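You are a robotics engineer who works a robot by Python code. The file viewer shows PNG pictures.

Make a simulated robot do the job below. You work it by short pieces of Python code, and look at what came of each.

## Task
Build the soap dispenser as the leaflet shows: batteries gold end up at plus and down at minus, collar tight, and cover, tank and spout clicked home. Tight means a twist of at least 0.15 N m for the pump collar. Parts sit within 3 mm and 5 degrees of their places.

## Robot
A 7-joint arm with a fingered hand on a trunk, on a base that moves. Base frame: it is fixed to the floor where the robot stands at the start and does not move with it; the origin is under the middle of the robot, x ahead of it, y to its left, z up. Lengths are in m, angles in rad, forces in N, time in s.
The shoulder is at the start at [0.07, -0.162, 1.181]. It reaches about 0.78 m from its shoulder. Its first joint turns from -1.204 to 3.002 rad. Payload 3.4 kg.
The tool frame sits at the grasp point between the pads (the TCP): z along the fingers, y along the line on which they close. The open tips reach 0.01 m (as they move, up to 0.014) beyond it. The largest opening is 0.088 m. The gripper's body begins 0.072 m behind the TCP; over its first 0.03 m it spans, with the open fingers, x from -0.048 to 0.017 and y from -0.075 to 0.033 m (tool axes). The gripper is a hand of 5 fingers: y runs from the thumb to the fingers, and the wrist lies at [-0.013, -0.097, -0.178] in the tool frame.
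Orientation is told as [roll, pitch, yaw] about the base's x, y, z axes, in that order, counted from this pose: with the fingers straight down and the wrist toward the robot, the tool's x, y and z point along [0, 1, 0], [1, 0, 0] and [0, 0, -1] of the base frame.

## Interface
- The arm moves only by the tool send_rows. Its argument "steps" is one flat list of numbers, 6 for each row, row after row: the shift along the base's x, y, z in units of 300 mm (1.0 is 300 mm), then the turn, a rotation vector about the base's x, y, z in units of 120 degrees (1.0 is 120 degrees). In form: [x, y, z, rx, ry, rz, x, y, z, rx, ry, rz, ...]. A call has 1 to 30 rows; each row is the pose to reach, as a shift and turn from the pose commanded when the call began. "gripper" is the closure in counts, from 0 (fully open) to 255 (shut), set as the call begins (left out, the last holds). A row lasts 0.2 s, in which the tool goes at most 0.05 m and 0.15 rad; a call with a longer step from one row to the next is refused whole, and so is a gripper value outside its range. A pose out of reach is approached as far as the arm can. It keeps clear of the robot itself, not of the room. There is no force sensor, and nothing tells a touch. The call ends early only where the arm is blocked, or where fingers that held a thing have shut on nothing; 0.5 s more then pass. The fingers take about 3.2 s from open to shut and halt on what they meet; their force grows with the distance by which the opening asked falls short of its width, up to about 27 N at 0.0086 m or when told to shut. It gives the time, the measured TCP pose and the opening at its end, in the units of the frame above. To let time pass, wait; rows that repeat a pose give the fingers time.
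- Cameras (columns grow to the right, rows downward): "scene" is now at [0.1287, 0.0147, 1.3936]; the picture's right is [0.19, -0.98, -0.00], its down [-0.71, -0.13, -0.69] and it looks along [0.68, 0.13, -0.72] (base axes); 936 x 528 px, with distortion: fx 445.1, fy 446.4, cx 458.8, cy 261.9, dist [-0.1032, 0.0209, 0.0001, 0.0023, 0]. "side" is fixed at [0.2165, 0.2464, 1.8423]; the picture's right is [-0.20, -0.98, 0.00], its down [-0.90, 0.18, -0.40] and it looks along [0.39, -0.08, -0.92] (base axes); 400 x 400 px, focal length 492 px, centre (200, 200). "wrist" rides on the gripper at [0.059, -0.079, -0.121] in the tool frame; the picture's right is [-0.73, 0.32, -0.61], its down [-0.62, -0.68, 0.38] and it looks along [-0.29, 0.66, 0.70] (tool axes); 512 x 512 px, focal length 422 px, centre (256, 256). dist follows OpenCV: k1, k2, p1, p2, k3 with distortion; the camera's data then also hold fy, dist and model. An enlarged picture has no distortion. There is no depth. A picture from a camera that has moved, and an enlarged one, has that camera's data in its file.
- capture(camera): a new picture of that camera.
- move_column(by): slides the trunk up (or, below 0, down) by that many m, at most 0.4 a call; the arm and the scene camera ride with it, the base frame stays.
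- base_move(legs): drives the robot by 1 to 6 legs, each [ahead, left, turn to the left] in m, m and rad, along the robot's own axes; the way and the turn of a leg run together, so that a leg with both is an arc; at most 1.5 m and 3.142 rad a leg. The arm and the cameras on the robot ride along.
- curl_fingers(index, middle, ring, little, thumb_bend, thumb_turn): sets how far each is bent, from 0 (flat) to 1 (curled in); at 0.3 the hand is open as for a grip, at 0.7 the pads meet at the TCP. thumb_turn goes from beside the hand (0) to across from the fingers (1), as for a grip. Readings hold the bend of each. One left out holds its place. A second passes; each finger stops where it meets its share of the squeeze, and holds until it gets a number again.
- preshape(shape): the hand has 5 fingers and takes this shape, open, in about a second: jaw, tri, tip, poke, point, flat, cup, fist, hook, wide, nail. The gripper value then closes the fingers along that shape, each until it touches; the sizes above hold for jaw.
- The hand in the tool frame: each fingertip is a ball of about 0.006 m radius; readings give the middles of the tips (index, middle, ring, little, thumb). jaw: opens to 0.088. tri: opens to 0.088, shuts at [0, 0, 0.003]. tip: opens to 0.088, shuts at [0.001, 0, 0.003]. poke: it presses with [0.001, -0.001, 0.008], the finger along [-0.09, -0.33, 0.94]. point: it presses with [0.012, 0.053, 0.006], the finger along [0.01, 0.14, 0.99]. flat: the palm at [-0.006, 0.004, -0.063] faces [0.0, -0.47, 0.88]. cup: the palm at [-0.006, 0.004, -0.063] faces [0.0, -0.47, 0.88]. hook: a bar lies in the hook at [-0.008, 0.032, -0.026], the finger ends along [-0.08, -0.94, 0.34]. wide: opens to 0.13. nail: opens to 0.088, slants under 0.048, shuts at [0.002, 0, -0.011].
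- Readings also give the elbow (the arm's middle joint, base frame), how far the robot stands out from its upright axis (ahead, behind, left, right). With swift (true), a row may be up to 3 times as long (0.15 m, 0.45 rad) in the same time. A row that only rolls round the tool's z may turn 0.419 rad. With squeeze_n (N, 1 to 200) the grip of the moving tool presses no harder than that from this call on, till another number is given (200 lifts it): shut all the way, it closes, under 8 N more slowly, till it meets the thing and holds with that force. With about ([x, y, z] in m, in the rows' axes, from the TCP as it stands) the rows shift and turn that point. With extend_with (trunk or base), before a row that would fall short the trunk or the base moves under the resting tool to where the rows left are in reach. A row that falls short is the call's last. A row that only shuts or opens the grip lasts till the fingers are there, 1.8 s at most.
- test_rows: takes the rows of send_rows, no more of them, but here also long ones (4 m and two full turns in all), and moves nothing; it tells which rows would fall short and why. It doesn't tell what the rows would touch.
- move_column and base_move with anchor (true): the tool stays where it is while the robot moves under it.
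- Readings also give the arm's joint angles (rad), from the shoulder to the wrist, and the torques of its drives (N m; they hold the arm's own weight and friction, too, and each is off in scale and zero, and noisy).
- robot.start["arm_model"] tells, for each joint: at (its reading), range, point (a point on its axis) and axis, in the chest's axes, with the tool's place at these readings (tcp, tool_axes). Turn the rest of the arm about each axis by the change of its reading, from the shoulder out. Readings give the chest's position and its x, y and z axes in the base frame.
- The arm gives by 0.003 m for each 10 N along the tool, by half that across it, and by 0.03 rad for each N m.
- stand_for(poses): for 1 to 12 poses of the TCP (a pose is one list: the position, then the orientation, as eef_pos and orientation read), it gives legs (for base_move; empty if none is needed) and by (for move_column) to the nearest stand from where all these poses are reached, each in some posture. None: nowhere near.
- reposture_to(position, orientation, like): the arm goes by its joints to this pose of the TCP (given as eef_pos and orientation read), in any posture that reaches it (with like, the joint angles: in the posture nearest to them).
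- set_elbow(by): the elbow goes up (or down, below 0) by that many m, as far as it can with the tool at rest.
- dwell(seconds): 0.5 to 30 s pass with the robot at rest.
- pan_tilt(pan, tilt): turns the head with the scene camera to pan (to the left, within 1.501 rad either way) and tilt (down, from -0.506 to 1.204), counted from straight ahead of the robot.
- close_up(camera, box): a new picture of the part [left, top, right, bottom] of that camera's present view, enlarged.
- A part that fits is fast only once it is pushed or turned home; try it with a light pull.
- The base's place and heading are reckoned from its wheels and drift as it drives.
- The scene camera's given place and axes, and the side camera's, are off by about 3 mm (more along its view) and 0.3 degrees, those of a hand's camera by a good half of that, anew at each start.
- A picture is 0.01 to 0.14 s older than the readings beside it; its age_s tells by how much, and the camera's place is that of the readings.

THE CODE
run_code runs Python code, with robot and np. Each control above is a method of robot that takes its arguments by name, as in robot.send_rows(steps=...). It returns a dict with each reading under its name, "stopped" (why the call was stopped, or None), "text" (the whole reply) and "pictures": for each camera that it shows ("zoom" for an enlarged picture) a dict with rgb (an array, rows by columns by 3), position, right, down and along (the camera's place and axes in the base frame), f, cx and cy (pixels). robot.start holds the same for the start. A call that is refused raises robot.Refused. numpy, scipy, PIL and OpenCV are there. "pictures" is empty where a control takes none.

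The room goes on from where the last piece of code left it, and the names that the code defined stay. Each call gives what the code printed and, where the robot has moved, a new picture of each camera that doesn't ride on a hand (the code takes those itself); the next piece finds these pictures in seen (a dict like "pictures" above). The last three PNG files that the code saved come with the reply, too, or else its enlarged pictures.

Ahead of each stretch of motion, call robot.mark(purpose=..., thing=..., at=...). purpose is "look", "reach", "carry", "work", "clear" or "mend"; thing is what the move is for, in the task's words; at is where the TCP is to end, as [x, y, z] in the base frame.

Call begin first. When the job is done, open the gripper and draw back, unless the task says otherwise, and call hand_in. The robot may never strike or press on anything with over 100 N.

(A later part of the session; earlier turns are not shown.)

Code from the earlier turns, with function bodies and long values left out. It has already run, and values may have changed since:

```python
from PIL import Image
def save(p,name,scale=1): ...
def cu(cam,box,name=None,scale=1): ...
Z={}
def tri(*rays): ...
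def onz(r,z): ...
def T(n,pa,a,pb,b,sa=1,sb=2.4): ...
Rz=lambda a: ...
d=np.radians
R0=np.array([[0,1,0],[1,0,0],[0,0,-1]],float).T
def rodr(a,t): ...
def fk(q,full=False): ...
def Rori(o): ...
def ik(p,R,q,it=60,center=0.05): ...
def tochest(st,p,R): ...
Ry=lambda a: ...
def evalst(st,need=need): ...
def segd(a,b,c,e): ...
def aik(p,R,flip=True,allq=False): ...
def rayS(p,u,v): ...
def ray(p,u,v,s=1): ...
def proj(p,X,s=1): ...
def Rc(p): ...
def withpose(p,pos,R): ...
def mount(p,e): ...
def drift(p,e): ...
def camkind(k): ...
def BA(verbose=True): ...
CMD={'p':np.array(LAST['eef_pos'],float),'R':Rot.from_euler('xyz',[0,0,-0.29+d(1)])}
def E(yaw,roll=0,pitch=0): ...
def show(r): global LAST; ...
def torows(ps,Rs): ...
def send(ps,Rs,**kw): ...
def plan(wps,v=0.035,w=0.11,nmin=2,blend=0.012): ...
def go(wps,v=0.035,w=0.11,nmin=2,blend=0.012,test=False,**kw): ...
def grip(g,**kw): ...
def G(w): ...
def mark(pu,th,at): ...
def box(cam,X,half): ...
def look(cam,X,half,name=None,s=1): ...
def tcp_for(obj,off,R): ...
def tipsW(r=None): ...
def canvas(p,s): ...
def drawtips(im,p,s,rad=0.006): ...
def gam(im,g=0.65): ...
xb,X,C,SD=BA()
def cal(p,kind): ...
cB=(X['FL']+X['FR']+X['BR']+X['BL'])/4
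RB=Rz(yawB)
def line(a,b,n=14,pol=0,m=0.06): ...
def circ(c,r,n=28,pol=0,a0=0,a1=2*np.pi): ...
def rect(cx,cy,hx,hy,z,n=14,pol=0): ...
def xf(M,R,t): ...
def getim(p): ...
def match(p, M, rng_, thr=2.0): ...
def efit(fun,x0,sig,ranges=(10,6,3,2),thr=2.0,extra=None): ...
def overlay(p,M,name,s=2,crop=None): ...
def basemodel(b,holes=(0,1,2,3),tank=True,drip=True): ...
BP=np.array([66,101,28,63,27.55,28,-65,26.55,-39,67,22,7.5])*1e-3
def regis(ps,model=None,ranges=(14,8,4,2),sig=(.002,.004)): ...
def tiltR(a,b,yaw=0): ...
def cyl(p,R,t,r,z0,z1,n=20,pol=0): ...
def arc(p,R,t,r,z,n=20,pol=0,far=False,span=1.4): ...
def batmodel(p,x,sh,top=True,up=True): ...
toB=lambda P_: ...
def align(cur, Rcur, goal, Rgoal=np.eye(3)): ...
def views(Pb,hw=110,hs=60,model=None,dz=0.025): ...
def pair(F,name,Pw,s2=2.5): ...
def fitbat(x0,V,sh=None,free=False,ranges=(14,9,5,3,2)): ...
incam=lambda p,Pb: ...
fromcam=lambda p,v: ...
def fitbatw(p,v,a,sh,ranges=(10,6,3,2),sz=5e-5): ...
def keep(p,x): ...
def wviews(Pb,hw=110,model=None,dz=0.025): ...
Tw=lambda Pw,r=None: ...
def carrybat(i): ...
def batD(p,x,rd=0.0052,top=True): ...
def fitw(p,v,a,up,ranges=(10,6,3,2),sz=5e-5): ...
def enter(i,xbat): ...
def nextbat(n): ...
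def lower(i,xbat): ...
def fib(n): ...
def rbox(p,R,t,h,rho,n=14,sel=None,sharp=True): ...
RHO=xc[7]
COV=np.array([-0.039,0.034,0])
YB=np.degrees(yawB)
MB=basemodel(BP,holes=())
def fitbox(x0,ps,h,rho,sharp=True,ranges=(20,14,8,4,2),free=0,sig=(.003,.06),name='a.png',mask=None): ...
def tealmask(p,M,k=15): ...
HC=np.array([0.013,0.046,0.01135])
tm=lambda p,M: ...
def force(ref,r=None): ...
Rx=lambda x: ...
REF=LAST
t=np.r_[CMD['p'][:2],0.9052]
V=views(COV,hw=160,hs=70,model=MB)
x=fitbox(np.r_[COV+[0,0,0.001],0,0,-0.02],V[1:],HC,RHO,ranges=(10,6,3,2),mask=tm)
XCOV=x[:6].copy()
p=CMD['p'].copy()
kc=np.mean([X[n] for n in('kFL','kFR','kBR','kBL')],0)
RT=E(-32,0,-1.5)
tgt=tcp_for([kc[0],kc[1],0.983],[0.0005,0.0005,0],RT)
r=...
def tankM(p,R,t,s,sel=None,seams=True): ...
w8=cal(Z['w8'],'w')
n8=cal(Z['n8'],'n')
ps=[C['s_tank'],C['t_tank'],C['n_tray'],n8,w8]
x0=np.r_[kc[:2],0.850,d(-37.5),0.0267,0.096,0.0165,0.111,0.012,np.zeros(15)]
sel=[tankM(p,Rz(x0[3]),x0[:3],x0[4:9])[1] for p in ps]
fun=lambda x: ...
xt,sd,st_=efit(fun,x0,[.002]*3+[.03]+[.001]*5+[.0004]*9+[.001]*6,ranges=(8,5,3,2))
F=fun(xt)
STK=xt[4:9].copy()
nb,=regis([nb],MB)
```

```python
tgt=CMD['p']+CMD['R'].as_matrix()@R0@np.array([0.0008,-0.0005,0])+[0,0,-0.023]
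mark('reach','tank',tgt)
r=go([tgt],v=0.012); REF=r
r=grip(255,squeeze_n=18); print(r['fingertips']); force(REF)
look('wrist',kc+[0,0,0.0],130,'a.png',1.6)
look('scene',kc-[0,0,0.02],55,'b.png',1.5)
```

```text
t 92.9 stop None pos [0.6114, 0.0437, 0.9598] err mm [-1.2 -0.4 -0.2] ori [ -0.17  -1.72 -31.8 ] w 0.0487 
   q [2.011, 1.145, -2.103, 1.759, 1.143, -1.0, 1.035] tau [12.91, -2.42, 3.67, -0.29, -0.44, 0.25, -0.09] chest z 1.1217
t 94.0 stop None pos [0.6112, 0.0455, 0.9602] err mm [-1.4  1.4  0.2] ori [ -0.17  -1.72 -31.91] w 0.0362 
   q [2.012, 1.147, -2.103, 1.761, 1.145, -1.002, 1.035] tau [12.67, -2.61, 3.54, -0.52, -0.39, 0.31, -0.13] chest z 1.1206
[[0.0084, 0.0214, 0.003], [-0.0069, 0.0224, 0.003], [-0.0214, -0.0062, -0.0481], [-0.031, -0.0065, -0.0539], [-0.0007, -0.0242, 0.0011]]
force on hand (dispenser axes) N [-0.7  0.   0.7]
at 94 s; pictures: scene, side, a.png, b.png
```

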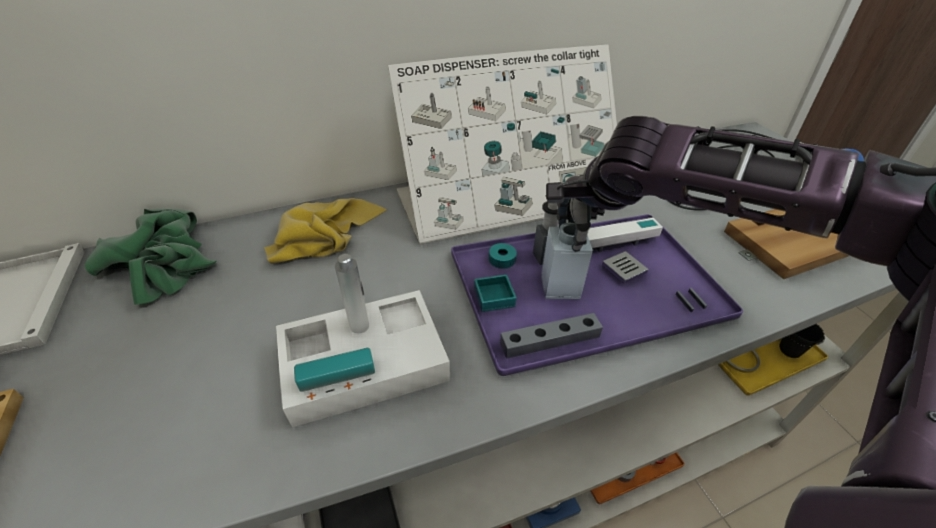

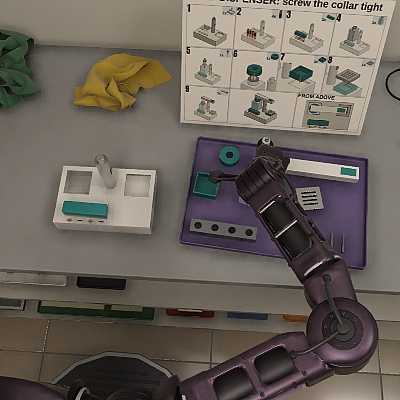

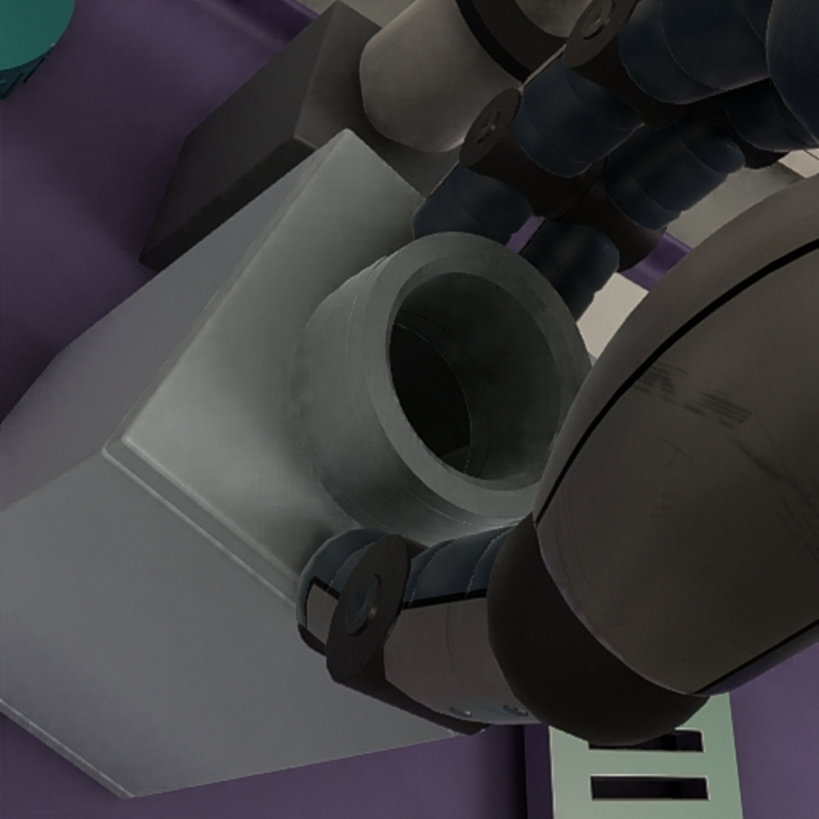

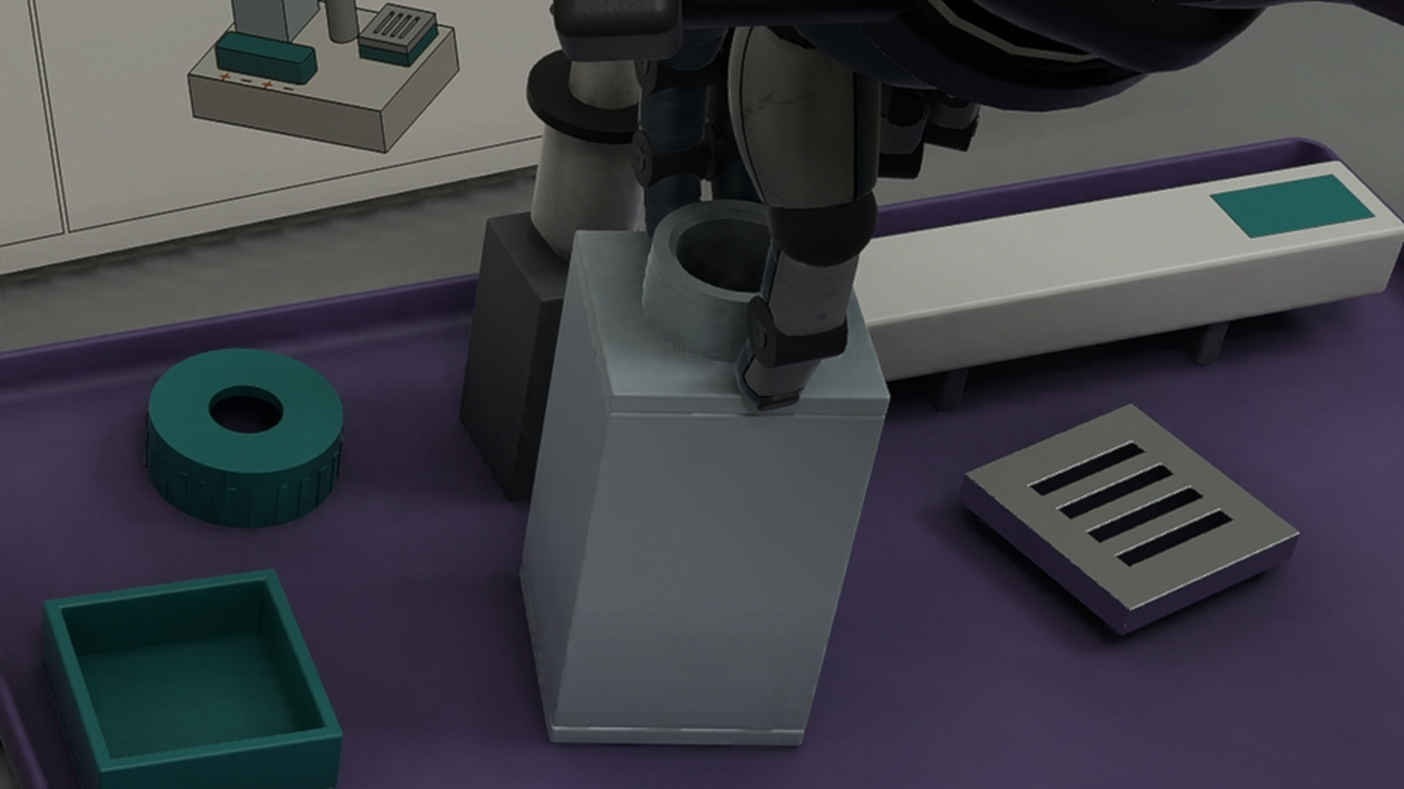

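```python
TK=np.array([0.028,0.063,0]); Bw=lambda x_,y_,z_:cB+RB@np.array([x_,y_,z_])
RT2=E(-32+(YB+37.2),0,-1.5)
p=CMD['p'].copy(); tgt=Bw(0.029,0.063,0.110+0.011)
mark('carry','tank',tgt)
wps=[p+[-0.003,0.003,0.06],(Bw(-0.032,-0.10,0.153),RT2),Bw(-0.032,0.05,0.153),Bw(0.029,0.064,0.152),tgt]
go(wps,v=0.025,test=True)
r=go(wps,v=0.025,blend=0.008); print(r['fingertips'])
MB=basemodel(BP,holes=())
V=views(TK,hw=150,hs=70,model=MB,dz=0.035); save(V[0],'c.png',2);save(V[1],'a.png',2); save(V[2],'b.png',1.5)
```

```text
23 every row is in reach
fingertips at the last pose, as now bent (base frame): [[0.73, 0.418, 1.006], [0.728, 0.404, 1.006], [0.696, 0.395, 1.057], [0.694, 0.386, 1.062], [0.683, 0.417, 1.005]]
t 99.0 stop None pos [0.7068, 0.4156, 1.0071] err mm [-1.5  1.8 -0.7] ori [ 0.23 -1.78 -9.91] w 0.0256 
   q [2.037, 0.271, -1.955, 1.751, 1.276, -1.112, 1.487] tau [17.18, 0.87, 3.36, -1.35, -0.65, 0.11, -0.12] chest z 1.1204
[[0.0077, 0.0197, 0.0031], [-0.006, 0.0196, 0.0028], [-0.0203, -0.003, -0.0547], [-0.0312, -0.004, -0.0588], [-0.0002, -0.0241, 0.0029]]
regis [-0.6  0.7  1.4  0.6 -0.9  0. ] (123, 136, 0.19)
regis [-0.2  0.7  1.6 -0.1 -0.5  0.6] (192, 196, 0.15)
at 99 s; pictures: scene, side, c.png, a.png, b.png
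```

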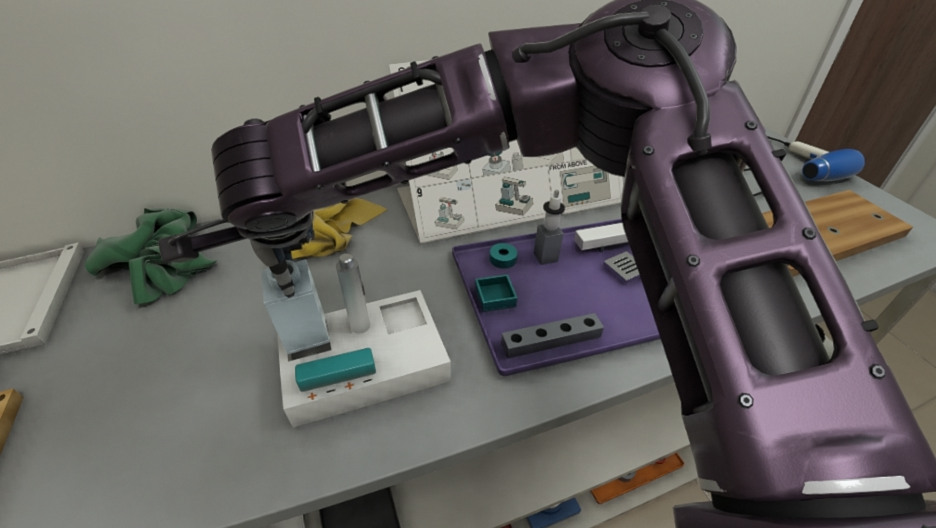

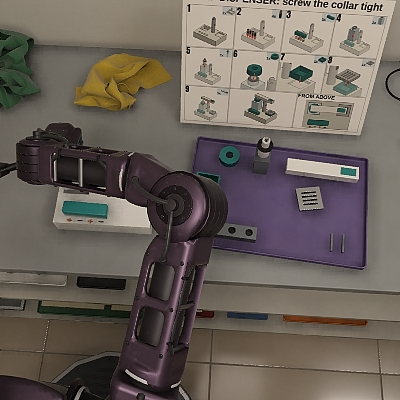

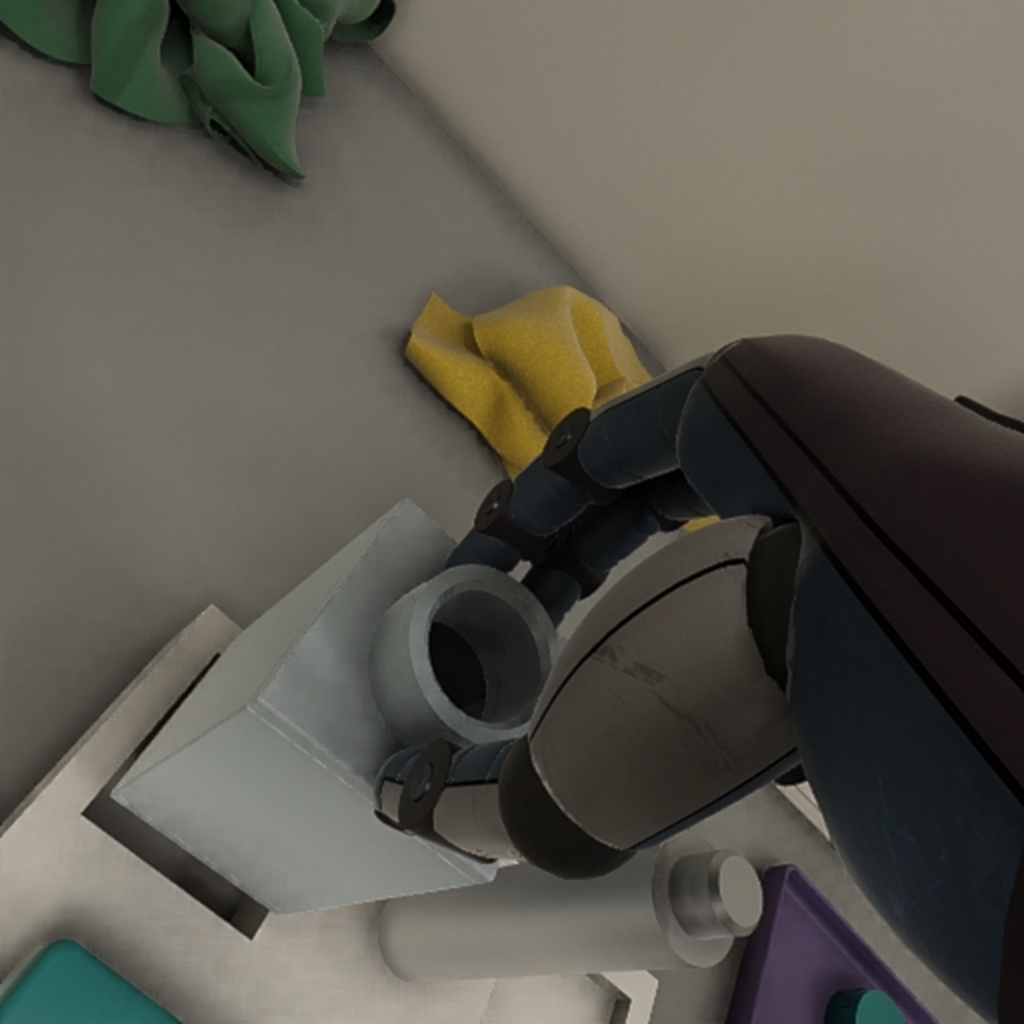

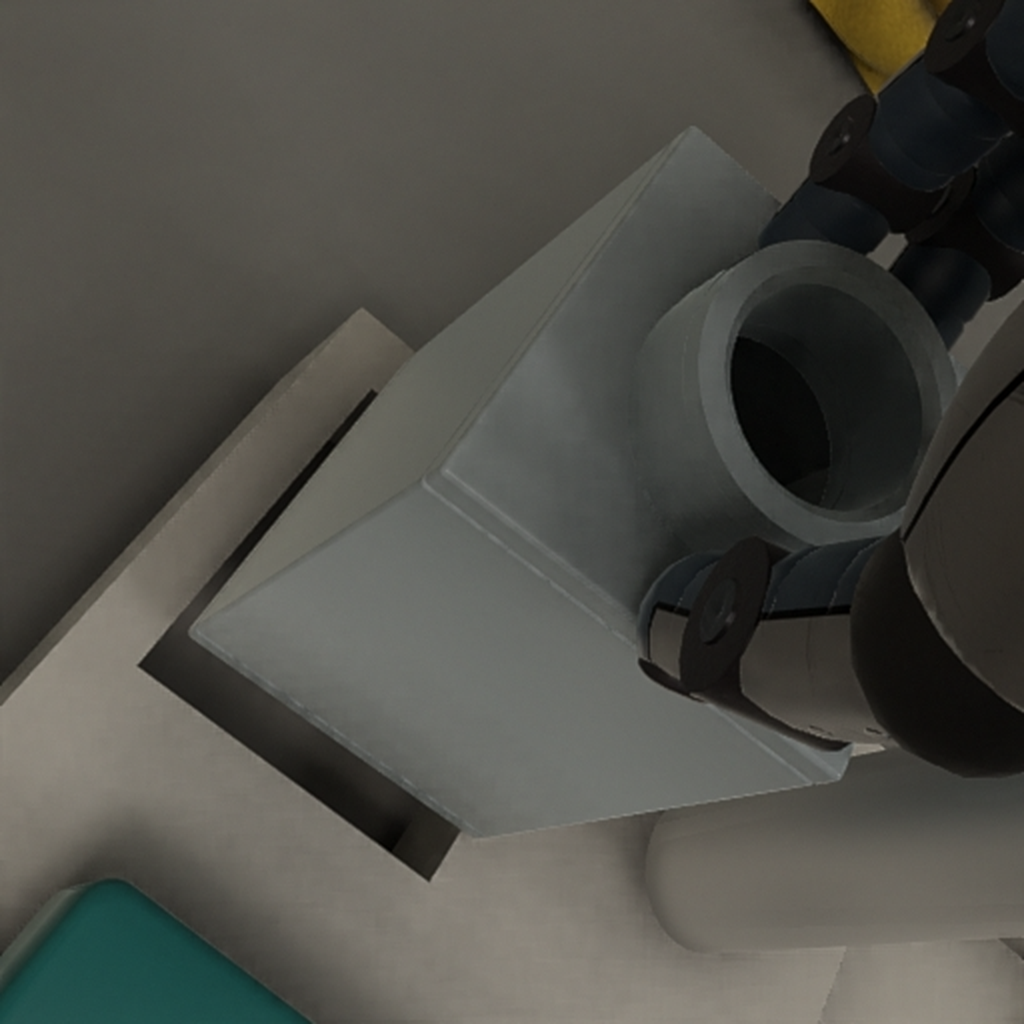

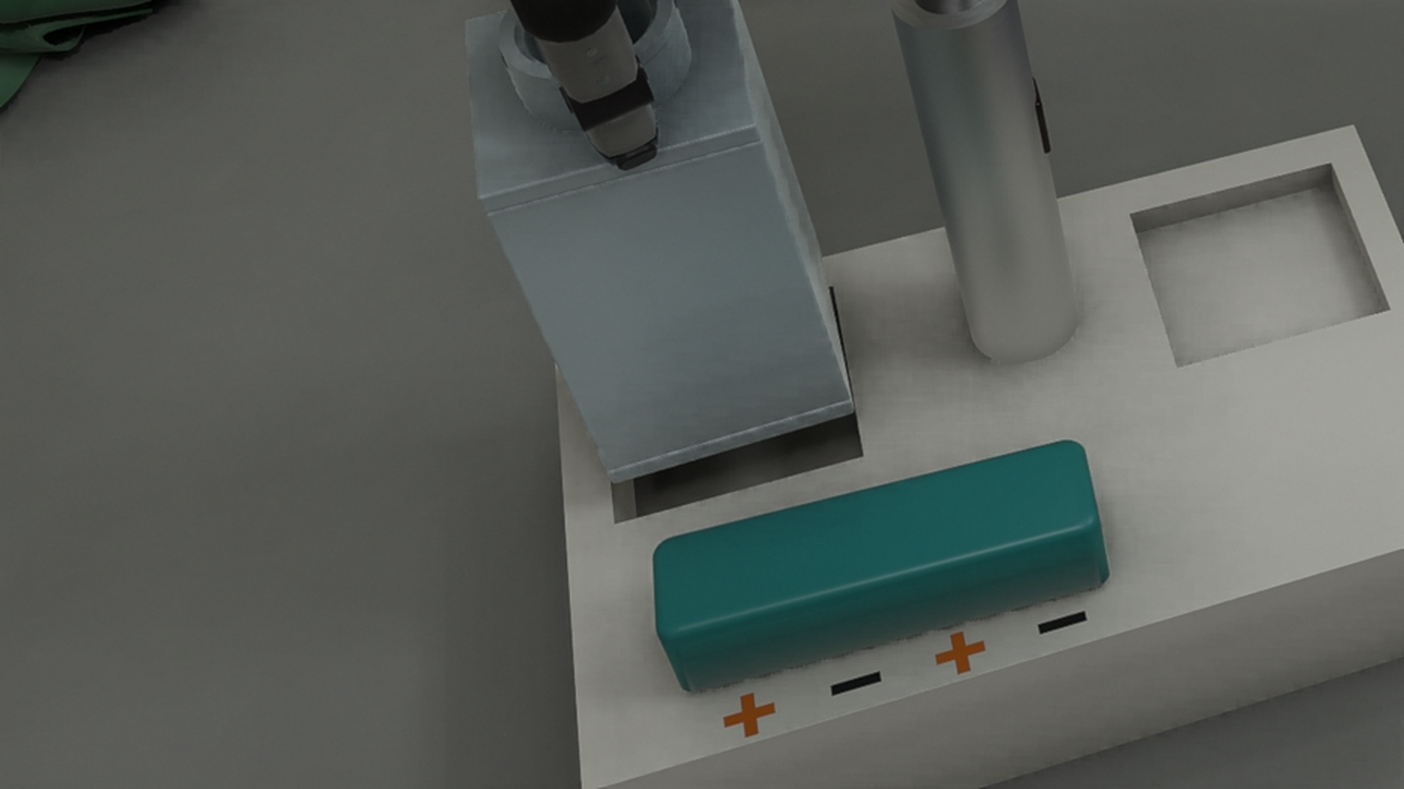

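```python
I3=np.eye(3)
def colM(p,s,top=True):
    t=cB+RB@np.array([s[0],s[1],0]); L=[cyl(p,RB,t,s[2],0.005,s[3]-0.002,24),arc(p,RB,t,s[2],0,12)]
    if top: L+=[cyl(p,RB,t,s[4],s[3]+0.001,s[5]-0.002,6),circ((0,0,s[5]),s[6],20),arc(p,RB,t,s[2],s[3],12,far=True),arc(p,RB,t,s[4],s[3],10)]
    return xf(np.vstack(L),RB,t)
ps=[regis([C[k]])[0] for k in ('t_base','s_base2','n_base')]+[V[0],V[2]]
fun=lambda x:[(p,colM(p,x)) for p in ps]
SCOL,sd,st_=efit(fun,np.array([28,-7,12,108.7,7,120.1,6])*1e-3,[.001]*7,ranges=(5,3,2)); print(SCOL*1e3,st_)
FEAT=dict(col=True,top=True,drip=True,tank=True)
def regis(ps,model=None,ranges=(14,8,4,2),sig=(.002,.004)):
    M=[xf(basemodel(BP,holes=(),drip=FEAT['drip'],tank=FEAT['tank']),RB,cB),colM(ps[0],SCOL,FEAT['top'])]
    M=np.vstack(M)
    x,sd,st_=efit(lambda x:[(mount(p,x),M) for p in ps],np.zeros(6),[sig[0]]*3+[sig[1]]*3,ranges)
    print('regis',np.round(x*1e3,1),st_); return [mount(p,x) for p in ps]
def fitpart(mf,x0,ps,ranges=(20,14,8,4,2),sig=None,name='a.png',s2=1.7,zmin=-1,thr=2.0,ctr=(0,0,0)):
    RR=lambda x:RB@tiltR(x[3],x[4],x[5]); tt=lambda x:cB+RB@x[:3]; x=np.array(x0,float)
    sig=[.003]*3+[.05]*3 if sig is None else sig
    for rep in range(2):
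        o=[mf(p,RR(x),tt(x),x[6:],None) for p in ps]; ms=[M[:,2]>cB[2]+zmin for M,S in o]
        fun=lambda x:[(p,mf(p,RR(x),tt(x),x[6:],oo[1])[0][m]) for p,oo,m in zip(ps,o,ms)]
        x,sd,st_=efit(fun,x,sig,ranges=ranges if rep==0 else ranges[-3:],thr=thr)
    print('pos',np.round(x[:3]*1e3,2),'deg',np.round(np.degrees(x[3:6]),2),'shape',np.round(x[6:]*1e3,2),'sd',np.round(sd[:6]*1e3,2),st_)
    F=fun(x)
    if len(F)>1: pair(F[-2:],name,tt(x)+np.array(ctr),s2)
    else: overlay(*F[0],name,2)
    return x
mtank=lambda p,R,t,s,sel:tankM(p,R,t,STK,sel)
V=views(TK,hw=150,hs=70,dz=0.035)
x=fitpart(mtank,np.r_[TK+[0.002,0.001,0.01],0,0,0],V[1:],ctr=(0,0,0.04))
```

```text
regis [ 0.2 -0.1  1.6 -0.1 -0.4  0.3] (361, 362, 0.13)
regis [ 0.3  0.3  1.6  0.4 -0.8  0.2] (358, 358, 0.14)
regis [-0.2  1.3  1.3  1.3  0.1  1.2] (362, 362, 0.12)
[ 28.0429  -6.9696  12.9566 108.2986   8.0104 120.3588   6.5009] (392, 436, 0.26)
regis [-0.7  0.9  1.3  1.3 -0.6  0.2] (225, 252, 0.23)
regis [-0.5  0.8  1.6  0.1 -0.1  0.5] (249, 259, 0.16)
pos [32.96 62.54  8.67] deg [-1.   -1.55  1.19] shape [] sd [0.04 0.03 0.06 0.56 0.68 1.09] (239, 268, 0.25)
at 99 s; pictures: a.png
```

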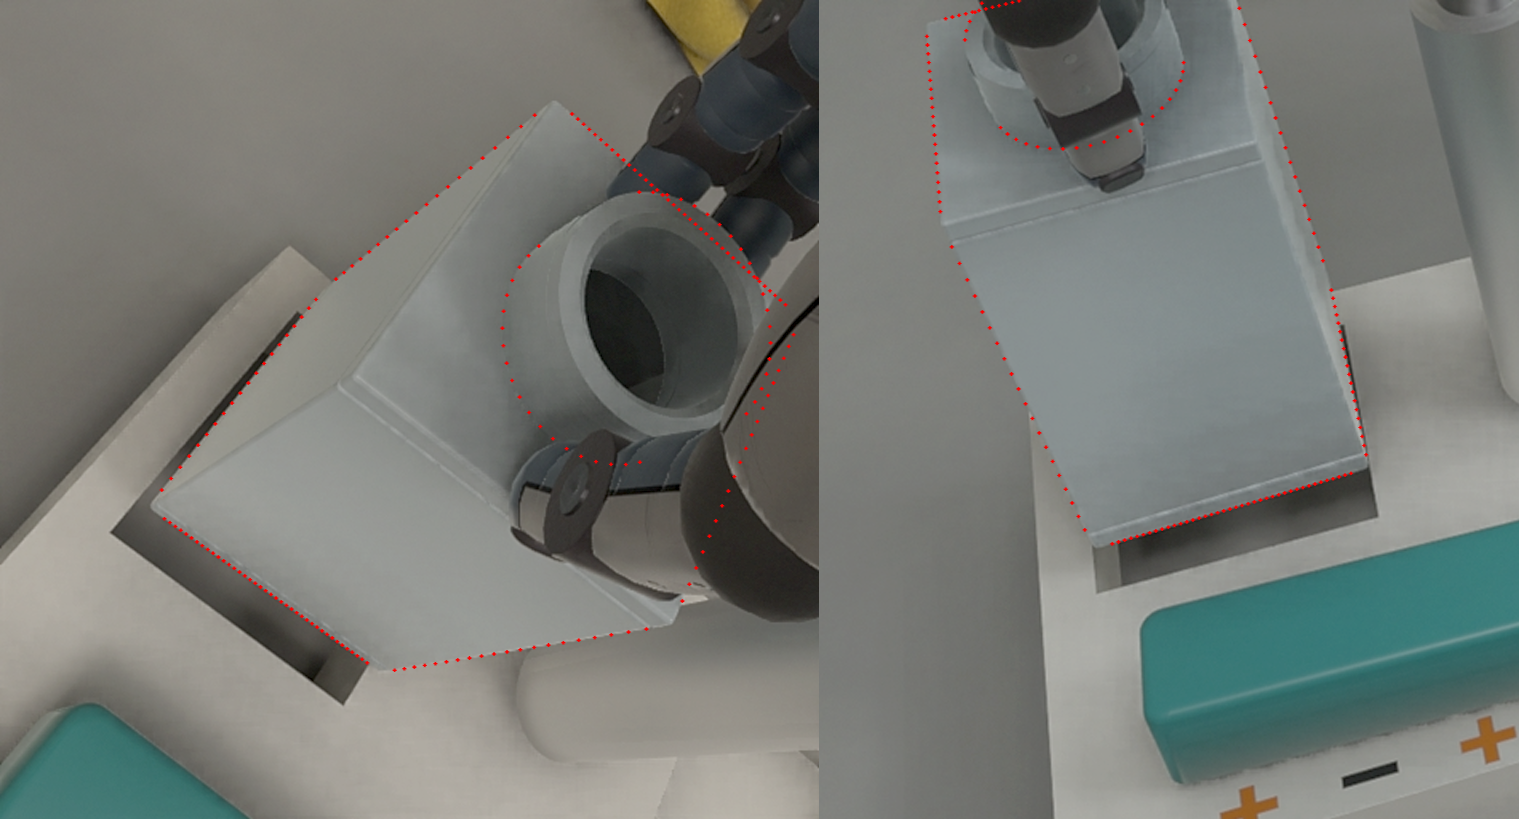

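```python
t1=align(x[:3],Rx(x),TK+[0,0,0.0025])
mark('carry','tank',t1[0]); r=go([t1],nmin=3); print(r['fingertips']); REF=r
V=views(TK,hw=150,hs=70,dz=0.035)
x=fitpart(mtank,np.r_[TK+[0,0,0.0025],0,0,0],V[1:],ranges=(8,5,3,2),ctr=(0,0,0.04))
```

```text
t 99.8 stop None pos [0.7054, 0.4141, 1.0011] err mm [-0.6  1.2 -0.7] ori [  1.15  -0.06 -10.94] w 0.0256 
   q [2.023, 0.276, -1.951, 1.74, 1.3, -1.112, 1.485] tau [17.63, 1.09, 3.48, -1.35, -0.46, 0.13, -0.12] chest z 1.1204
[[0.0077, 0.0197, 0.0031], [-0.006, 0.0196, 0.0028], [-0.0203, -0.003, -0.0547], [-0.0312, -0.004, -0.0588], [-0.0002, -0.0241, 0.0029]]
regis [-0.8  0.2  0.9  1.2 -1.2  0.7] (226, 250, 0.27)
regis [-0.5  0.6  1.5 -0.1 -0.1  0.2] (237, 244, 0.19)
pos [28.28 61.93  2.76] deg [-0.28  0.31  0.18] shape [] sd [0.04 0.04 0.06 0.58 0.71 1.1 ] (238, 265, 0.3)
at 100 s; pictures: scene, side, a.png
```

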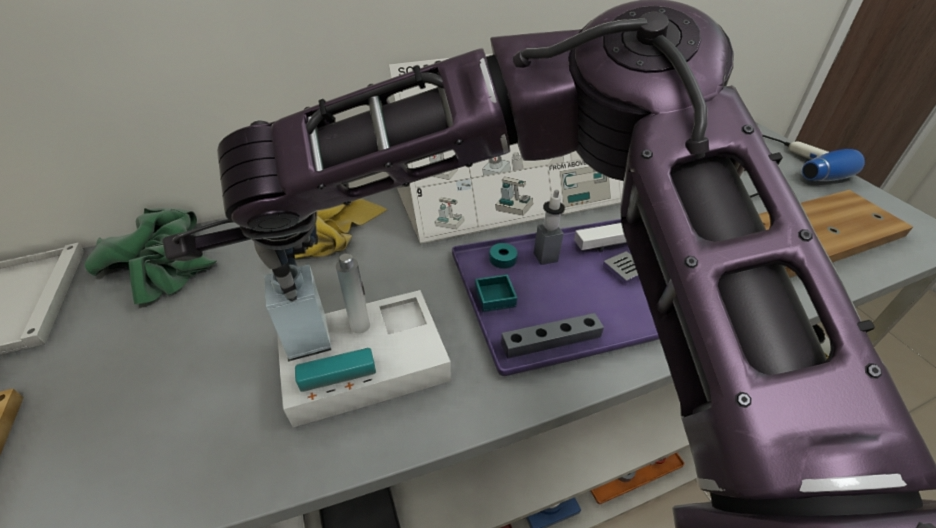

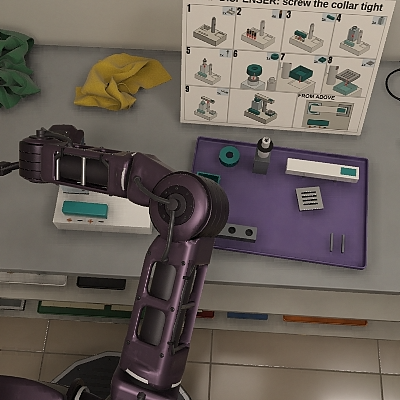

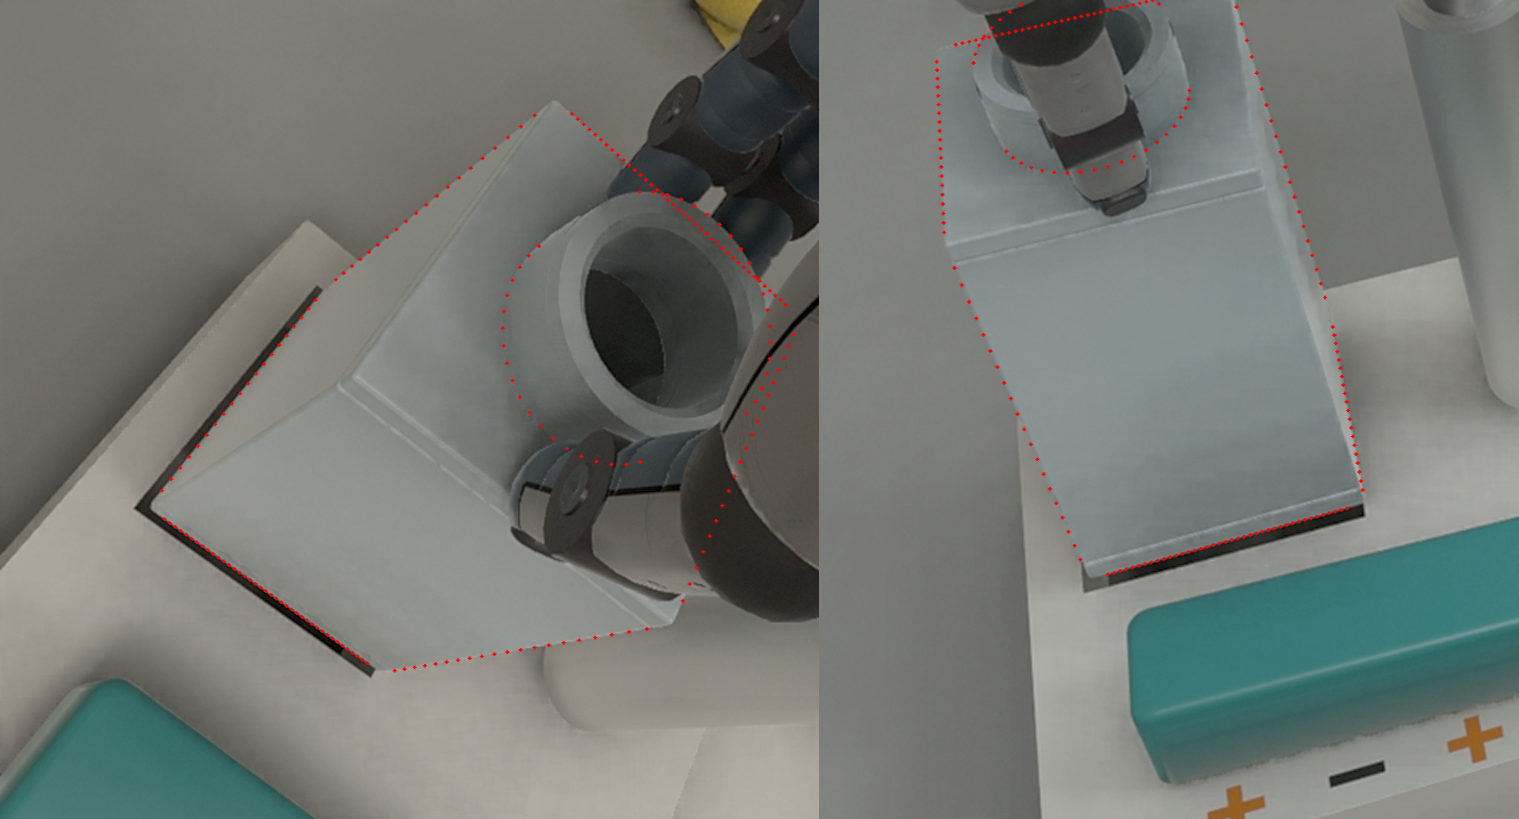

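```python
t1=align(x[:3],I3,TK+[0,0,0.0015]); t2=align(x[:3],I3,TK+[0,0,-0.004])
mark('carry','tank',t2[0]); r=go([t1,t2],v=0.0025,blend=0); print(r['fingertips']); force(REF)
FEAT['tank']=False
V=views(TK,hw=150,hs=70,dz=0.035)
x=fitpart(mtank,np.r_[TK+[0,0,-0.003],0,0,0],V[1:],ranges=(12,8,5,3,2),ctr=(0,0,0.04),zmin=0.001)
```

```text
t 101.0 stop None pos [0.7052, 0.4136, 0.9959] err mm [-0.8 -0.4  0.9] ori [  1.15  -0.17 -10.94] w 0.0249 
   q [2.014, 0.274, -1.957, 1.744, 1.283, -1.11, 1.497] tau [15.71, 0.7, 2.78, -0.36, -0.15, 0.09, -0.11] chest z 1.1204
[[0.0063, 0.0196, 0.004], [-0.006, 0.0196, 0.0028], [-0.0203, -0.003, -0.0547], [-0.0312, -0.004, -0.0588], [-0.0002, -0.0241, 0.0029]]
force on hand (dispenser axes) N [ 0.9 -0.3  3. ]
regis [-0.8  1.9  3.8 -1.7 -4.3 -0.5] (155, 191, 0.36)
regis [-0.3  0.9  1.5  0.3 -0.2  0.7] (219, 226, 0.16)
pos [27.41 62.77 -1.98] deg [0.21 0.76 0.75] shape [] sd [0.14 0.08 0.09 1.17 2.1  1.67] (116, 150, 0.48)
at 101 s; pictures: scene, side, a.png
```

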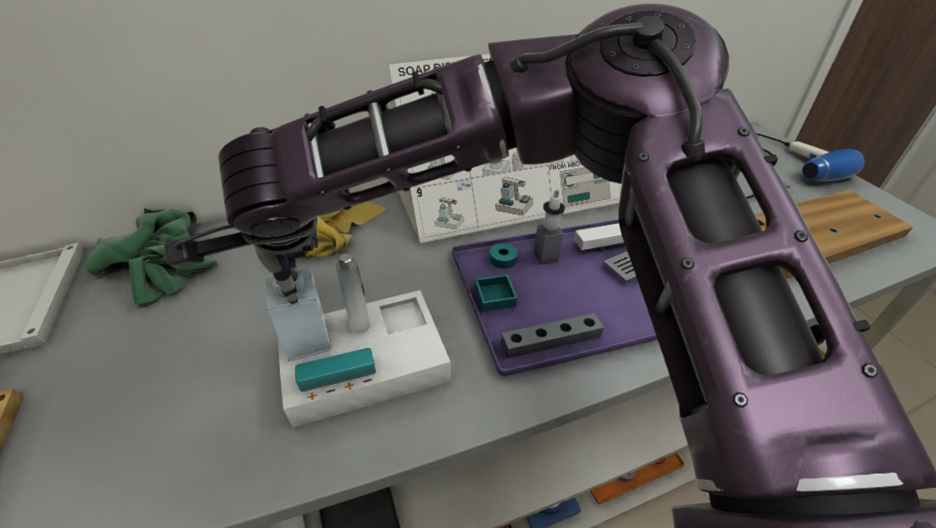

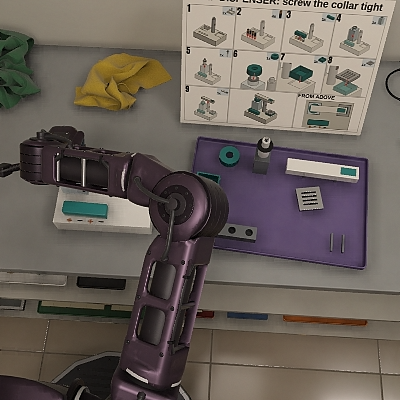

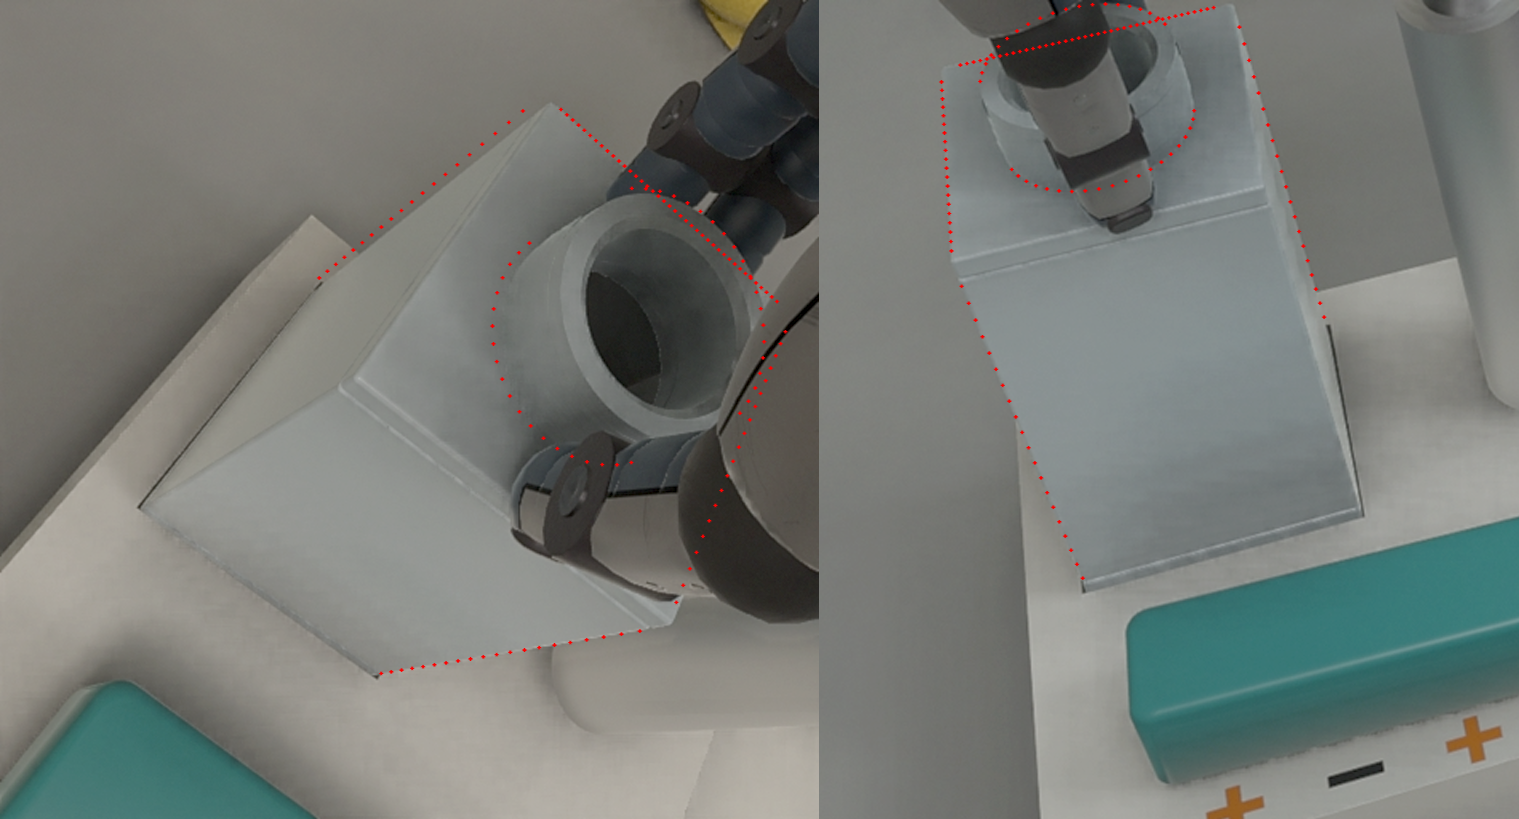

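```python
FEAT['tank']=True
V=views(TK,hw=150,hs=70,dz=0.035)
x=fitpart(mtank,np.r_[TK+[0,0,-0.001],0,0,0],V[1:],ranges=(8,5,3,2),ctr=(0,0,0.04),zmin=0.002)
x2=fitpart(mtank,np.r_[TK+[0,0,-0.001],0,0,0],V[2:],ranges=(8,5,3,2),ctr=(0,0,0.04),zmin=0.002,name='d.png')
Image.fromarray(gam(canvas(look('wrist',Bw(0.01,0.07,0),80),2))).save('b.png')
Image.fromarray(gam(canvas(look('scene',Bw(0.01,0.06,0),30),1.5))).save('c.png')
```

```text
regis [-1.7  0.8  1.8 -1.7 -1.3  3. ] (205, 241, 0.4)
regis [-0.2  1.   1.5  0.4 -0.4  0.7] (247, 255, 0.22)
pos [27.99 62.91 -1.96] deg [0.3  0.67 0.55] shape [] sd [0.13 0.08 0.08 1.   1.71 1.47] (144, 169, 0.45)
pos [27.03 62.78 -1.73] deg [0.23 1.09 0.76] shape [] sd [1.13 0.19 0.73 1.46 5.34 3.24] (77, 88, 0.35)
at 101 s; pictures: d.png, b.png, c.png
```

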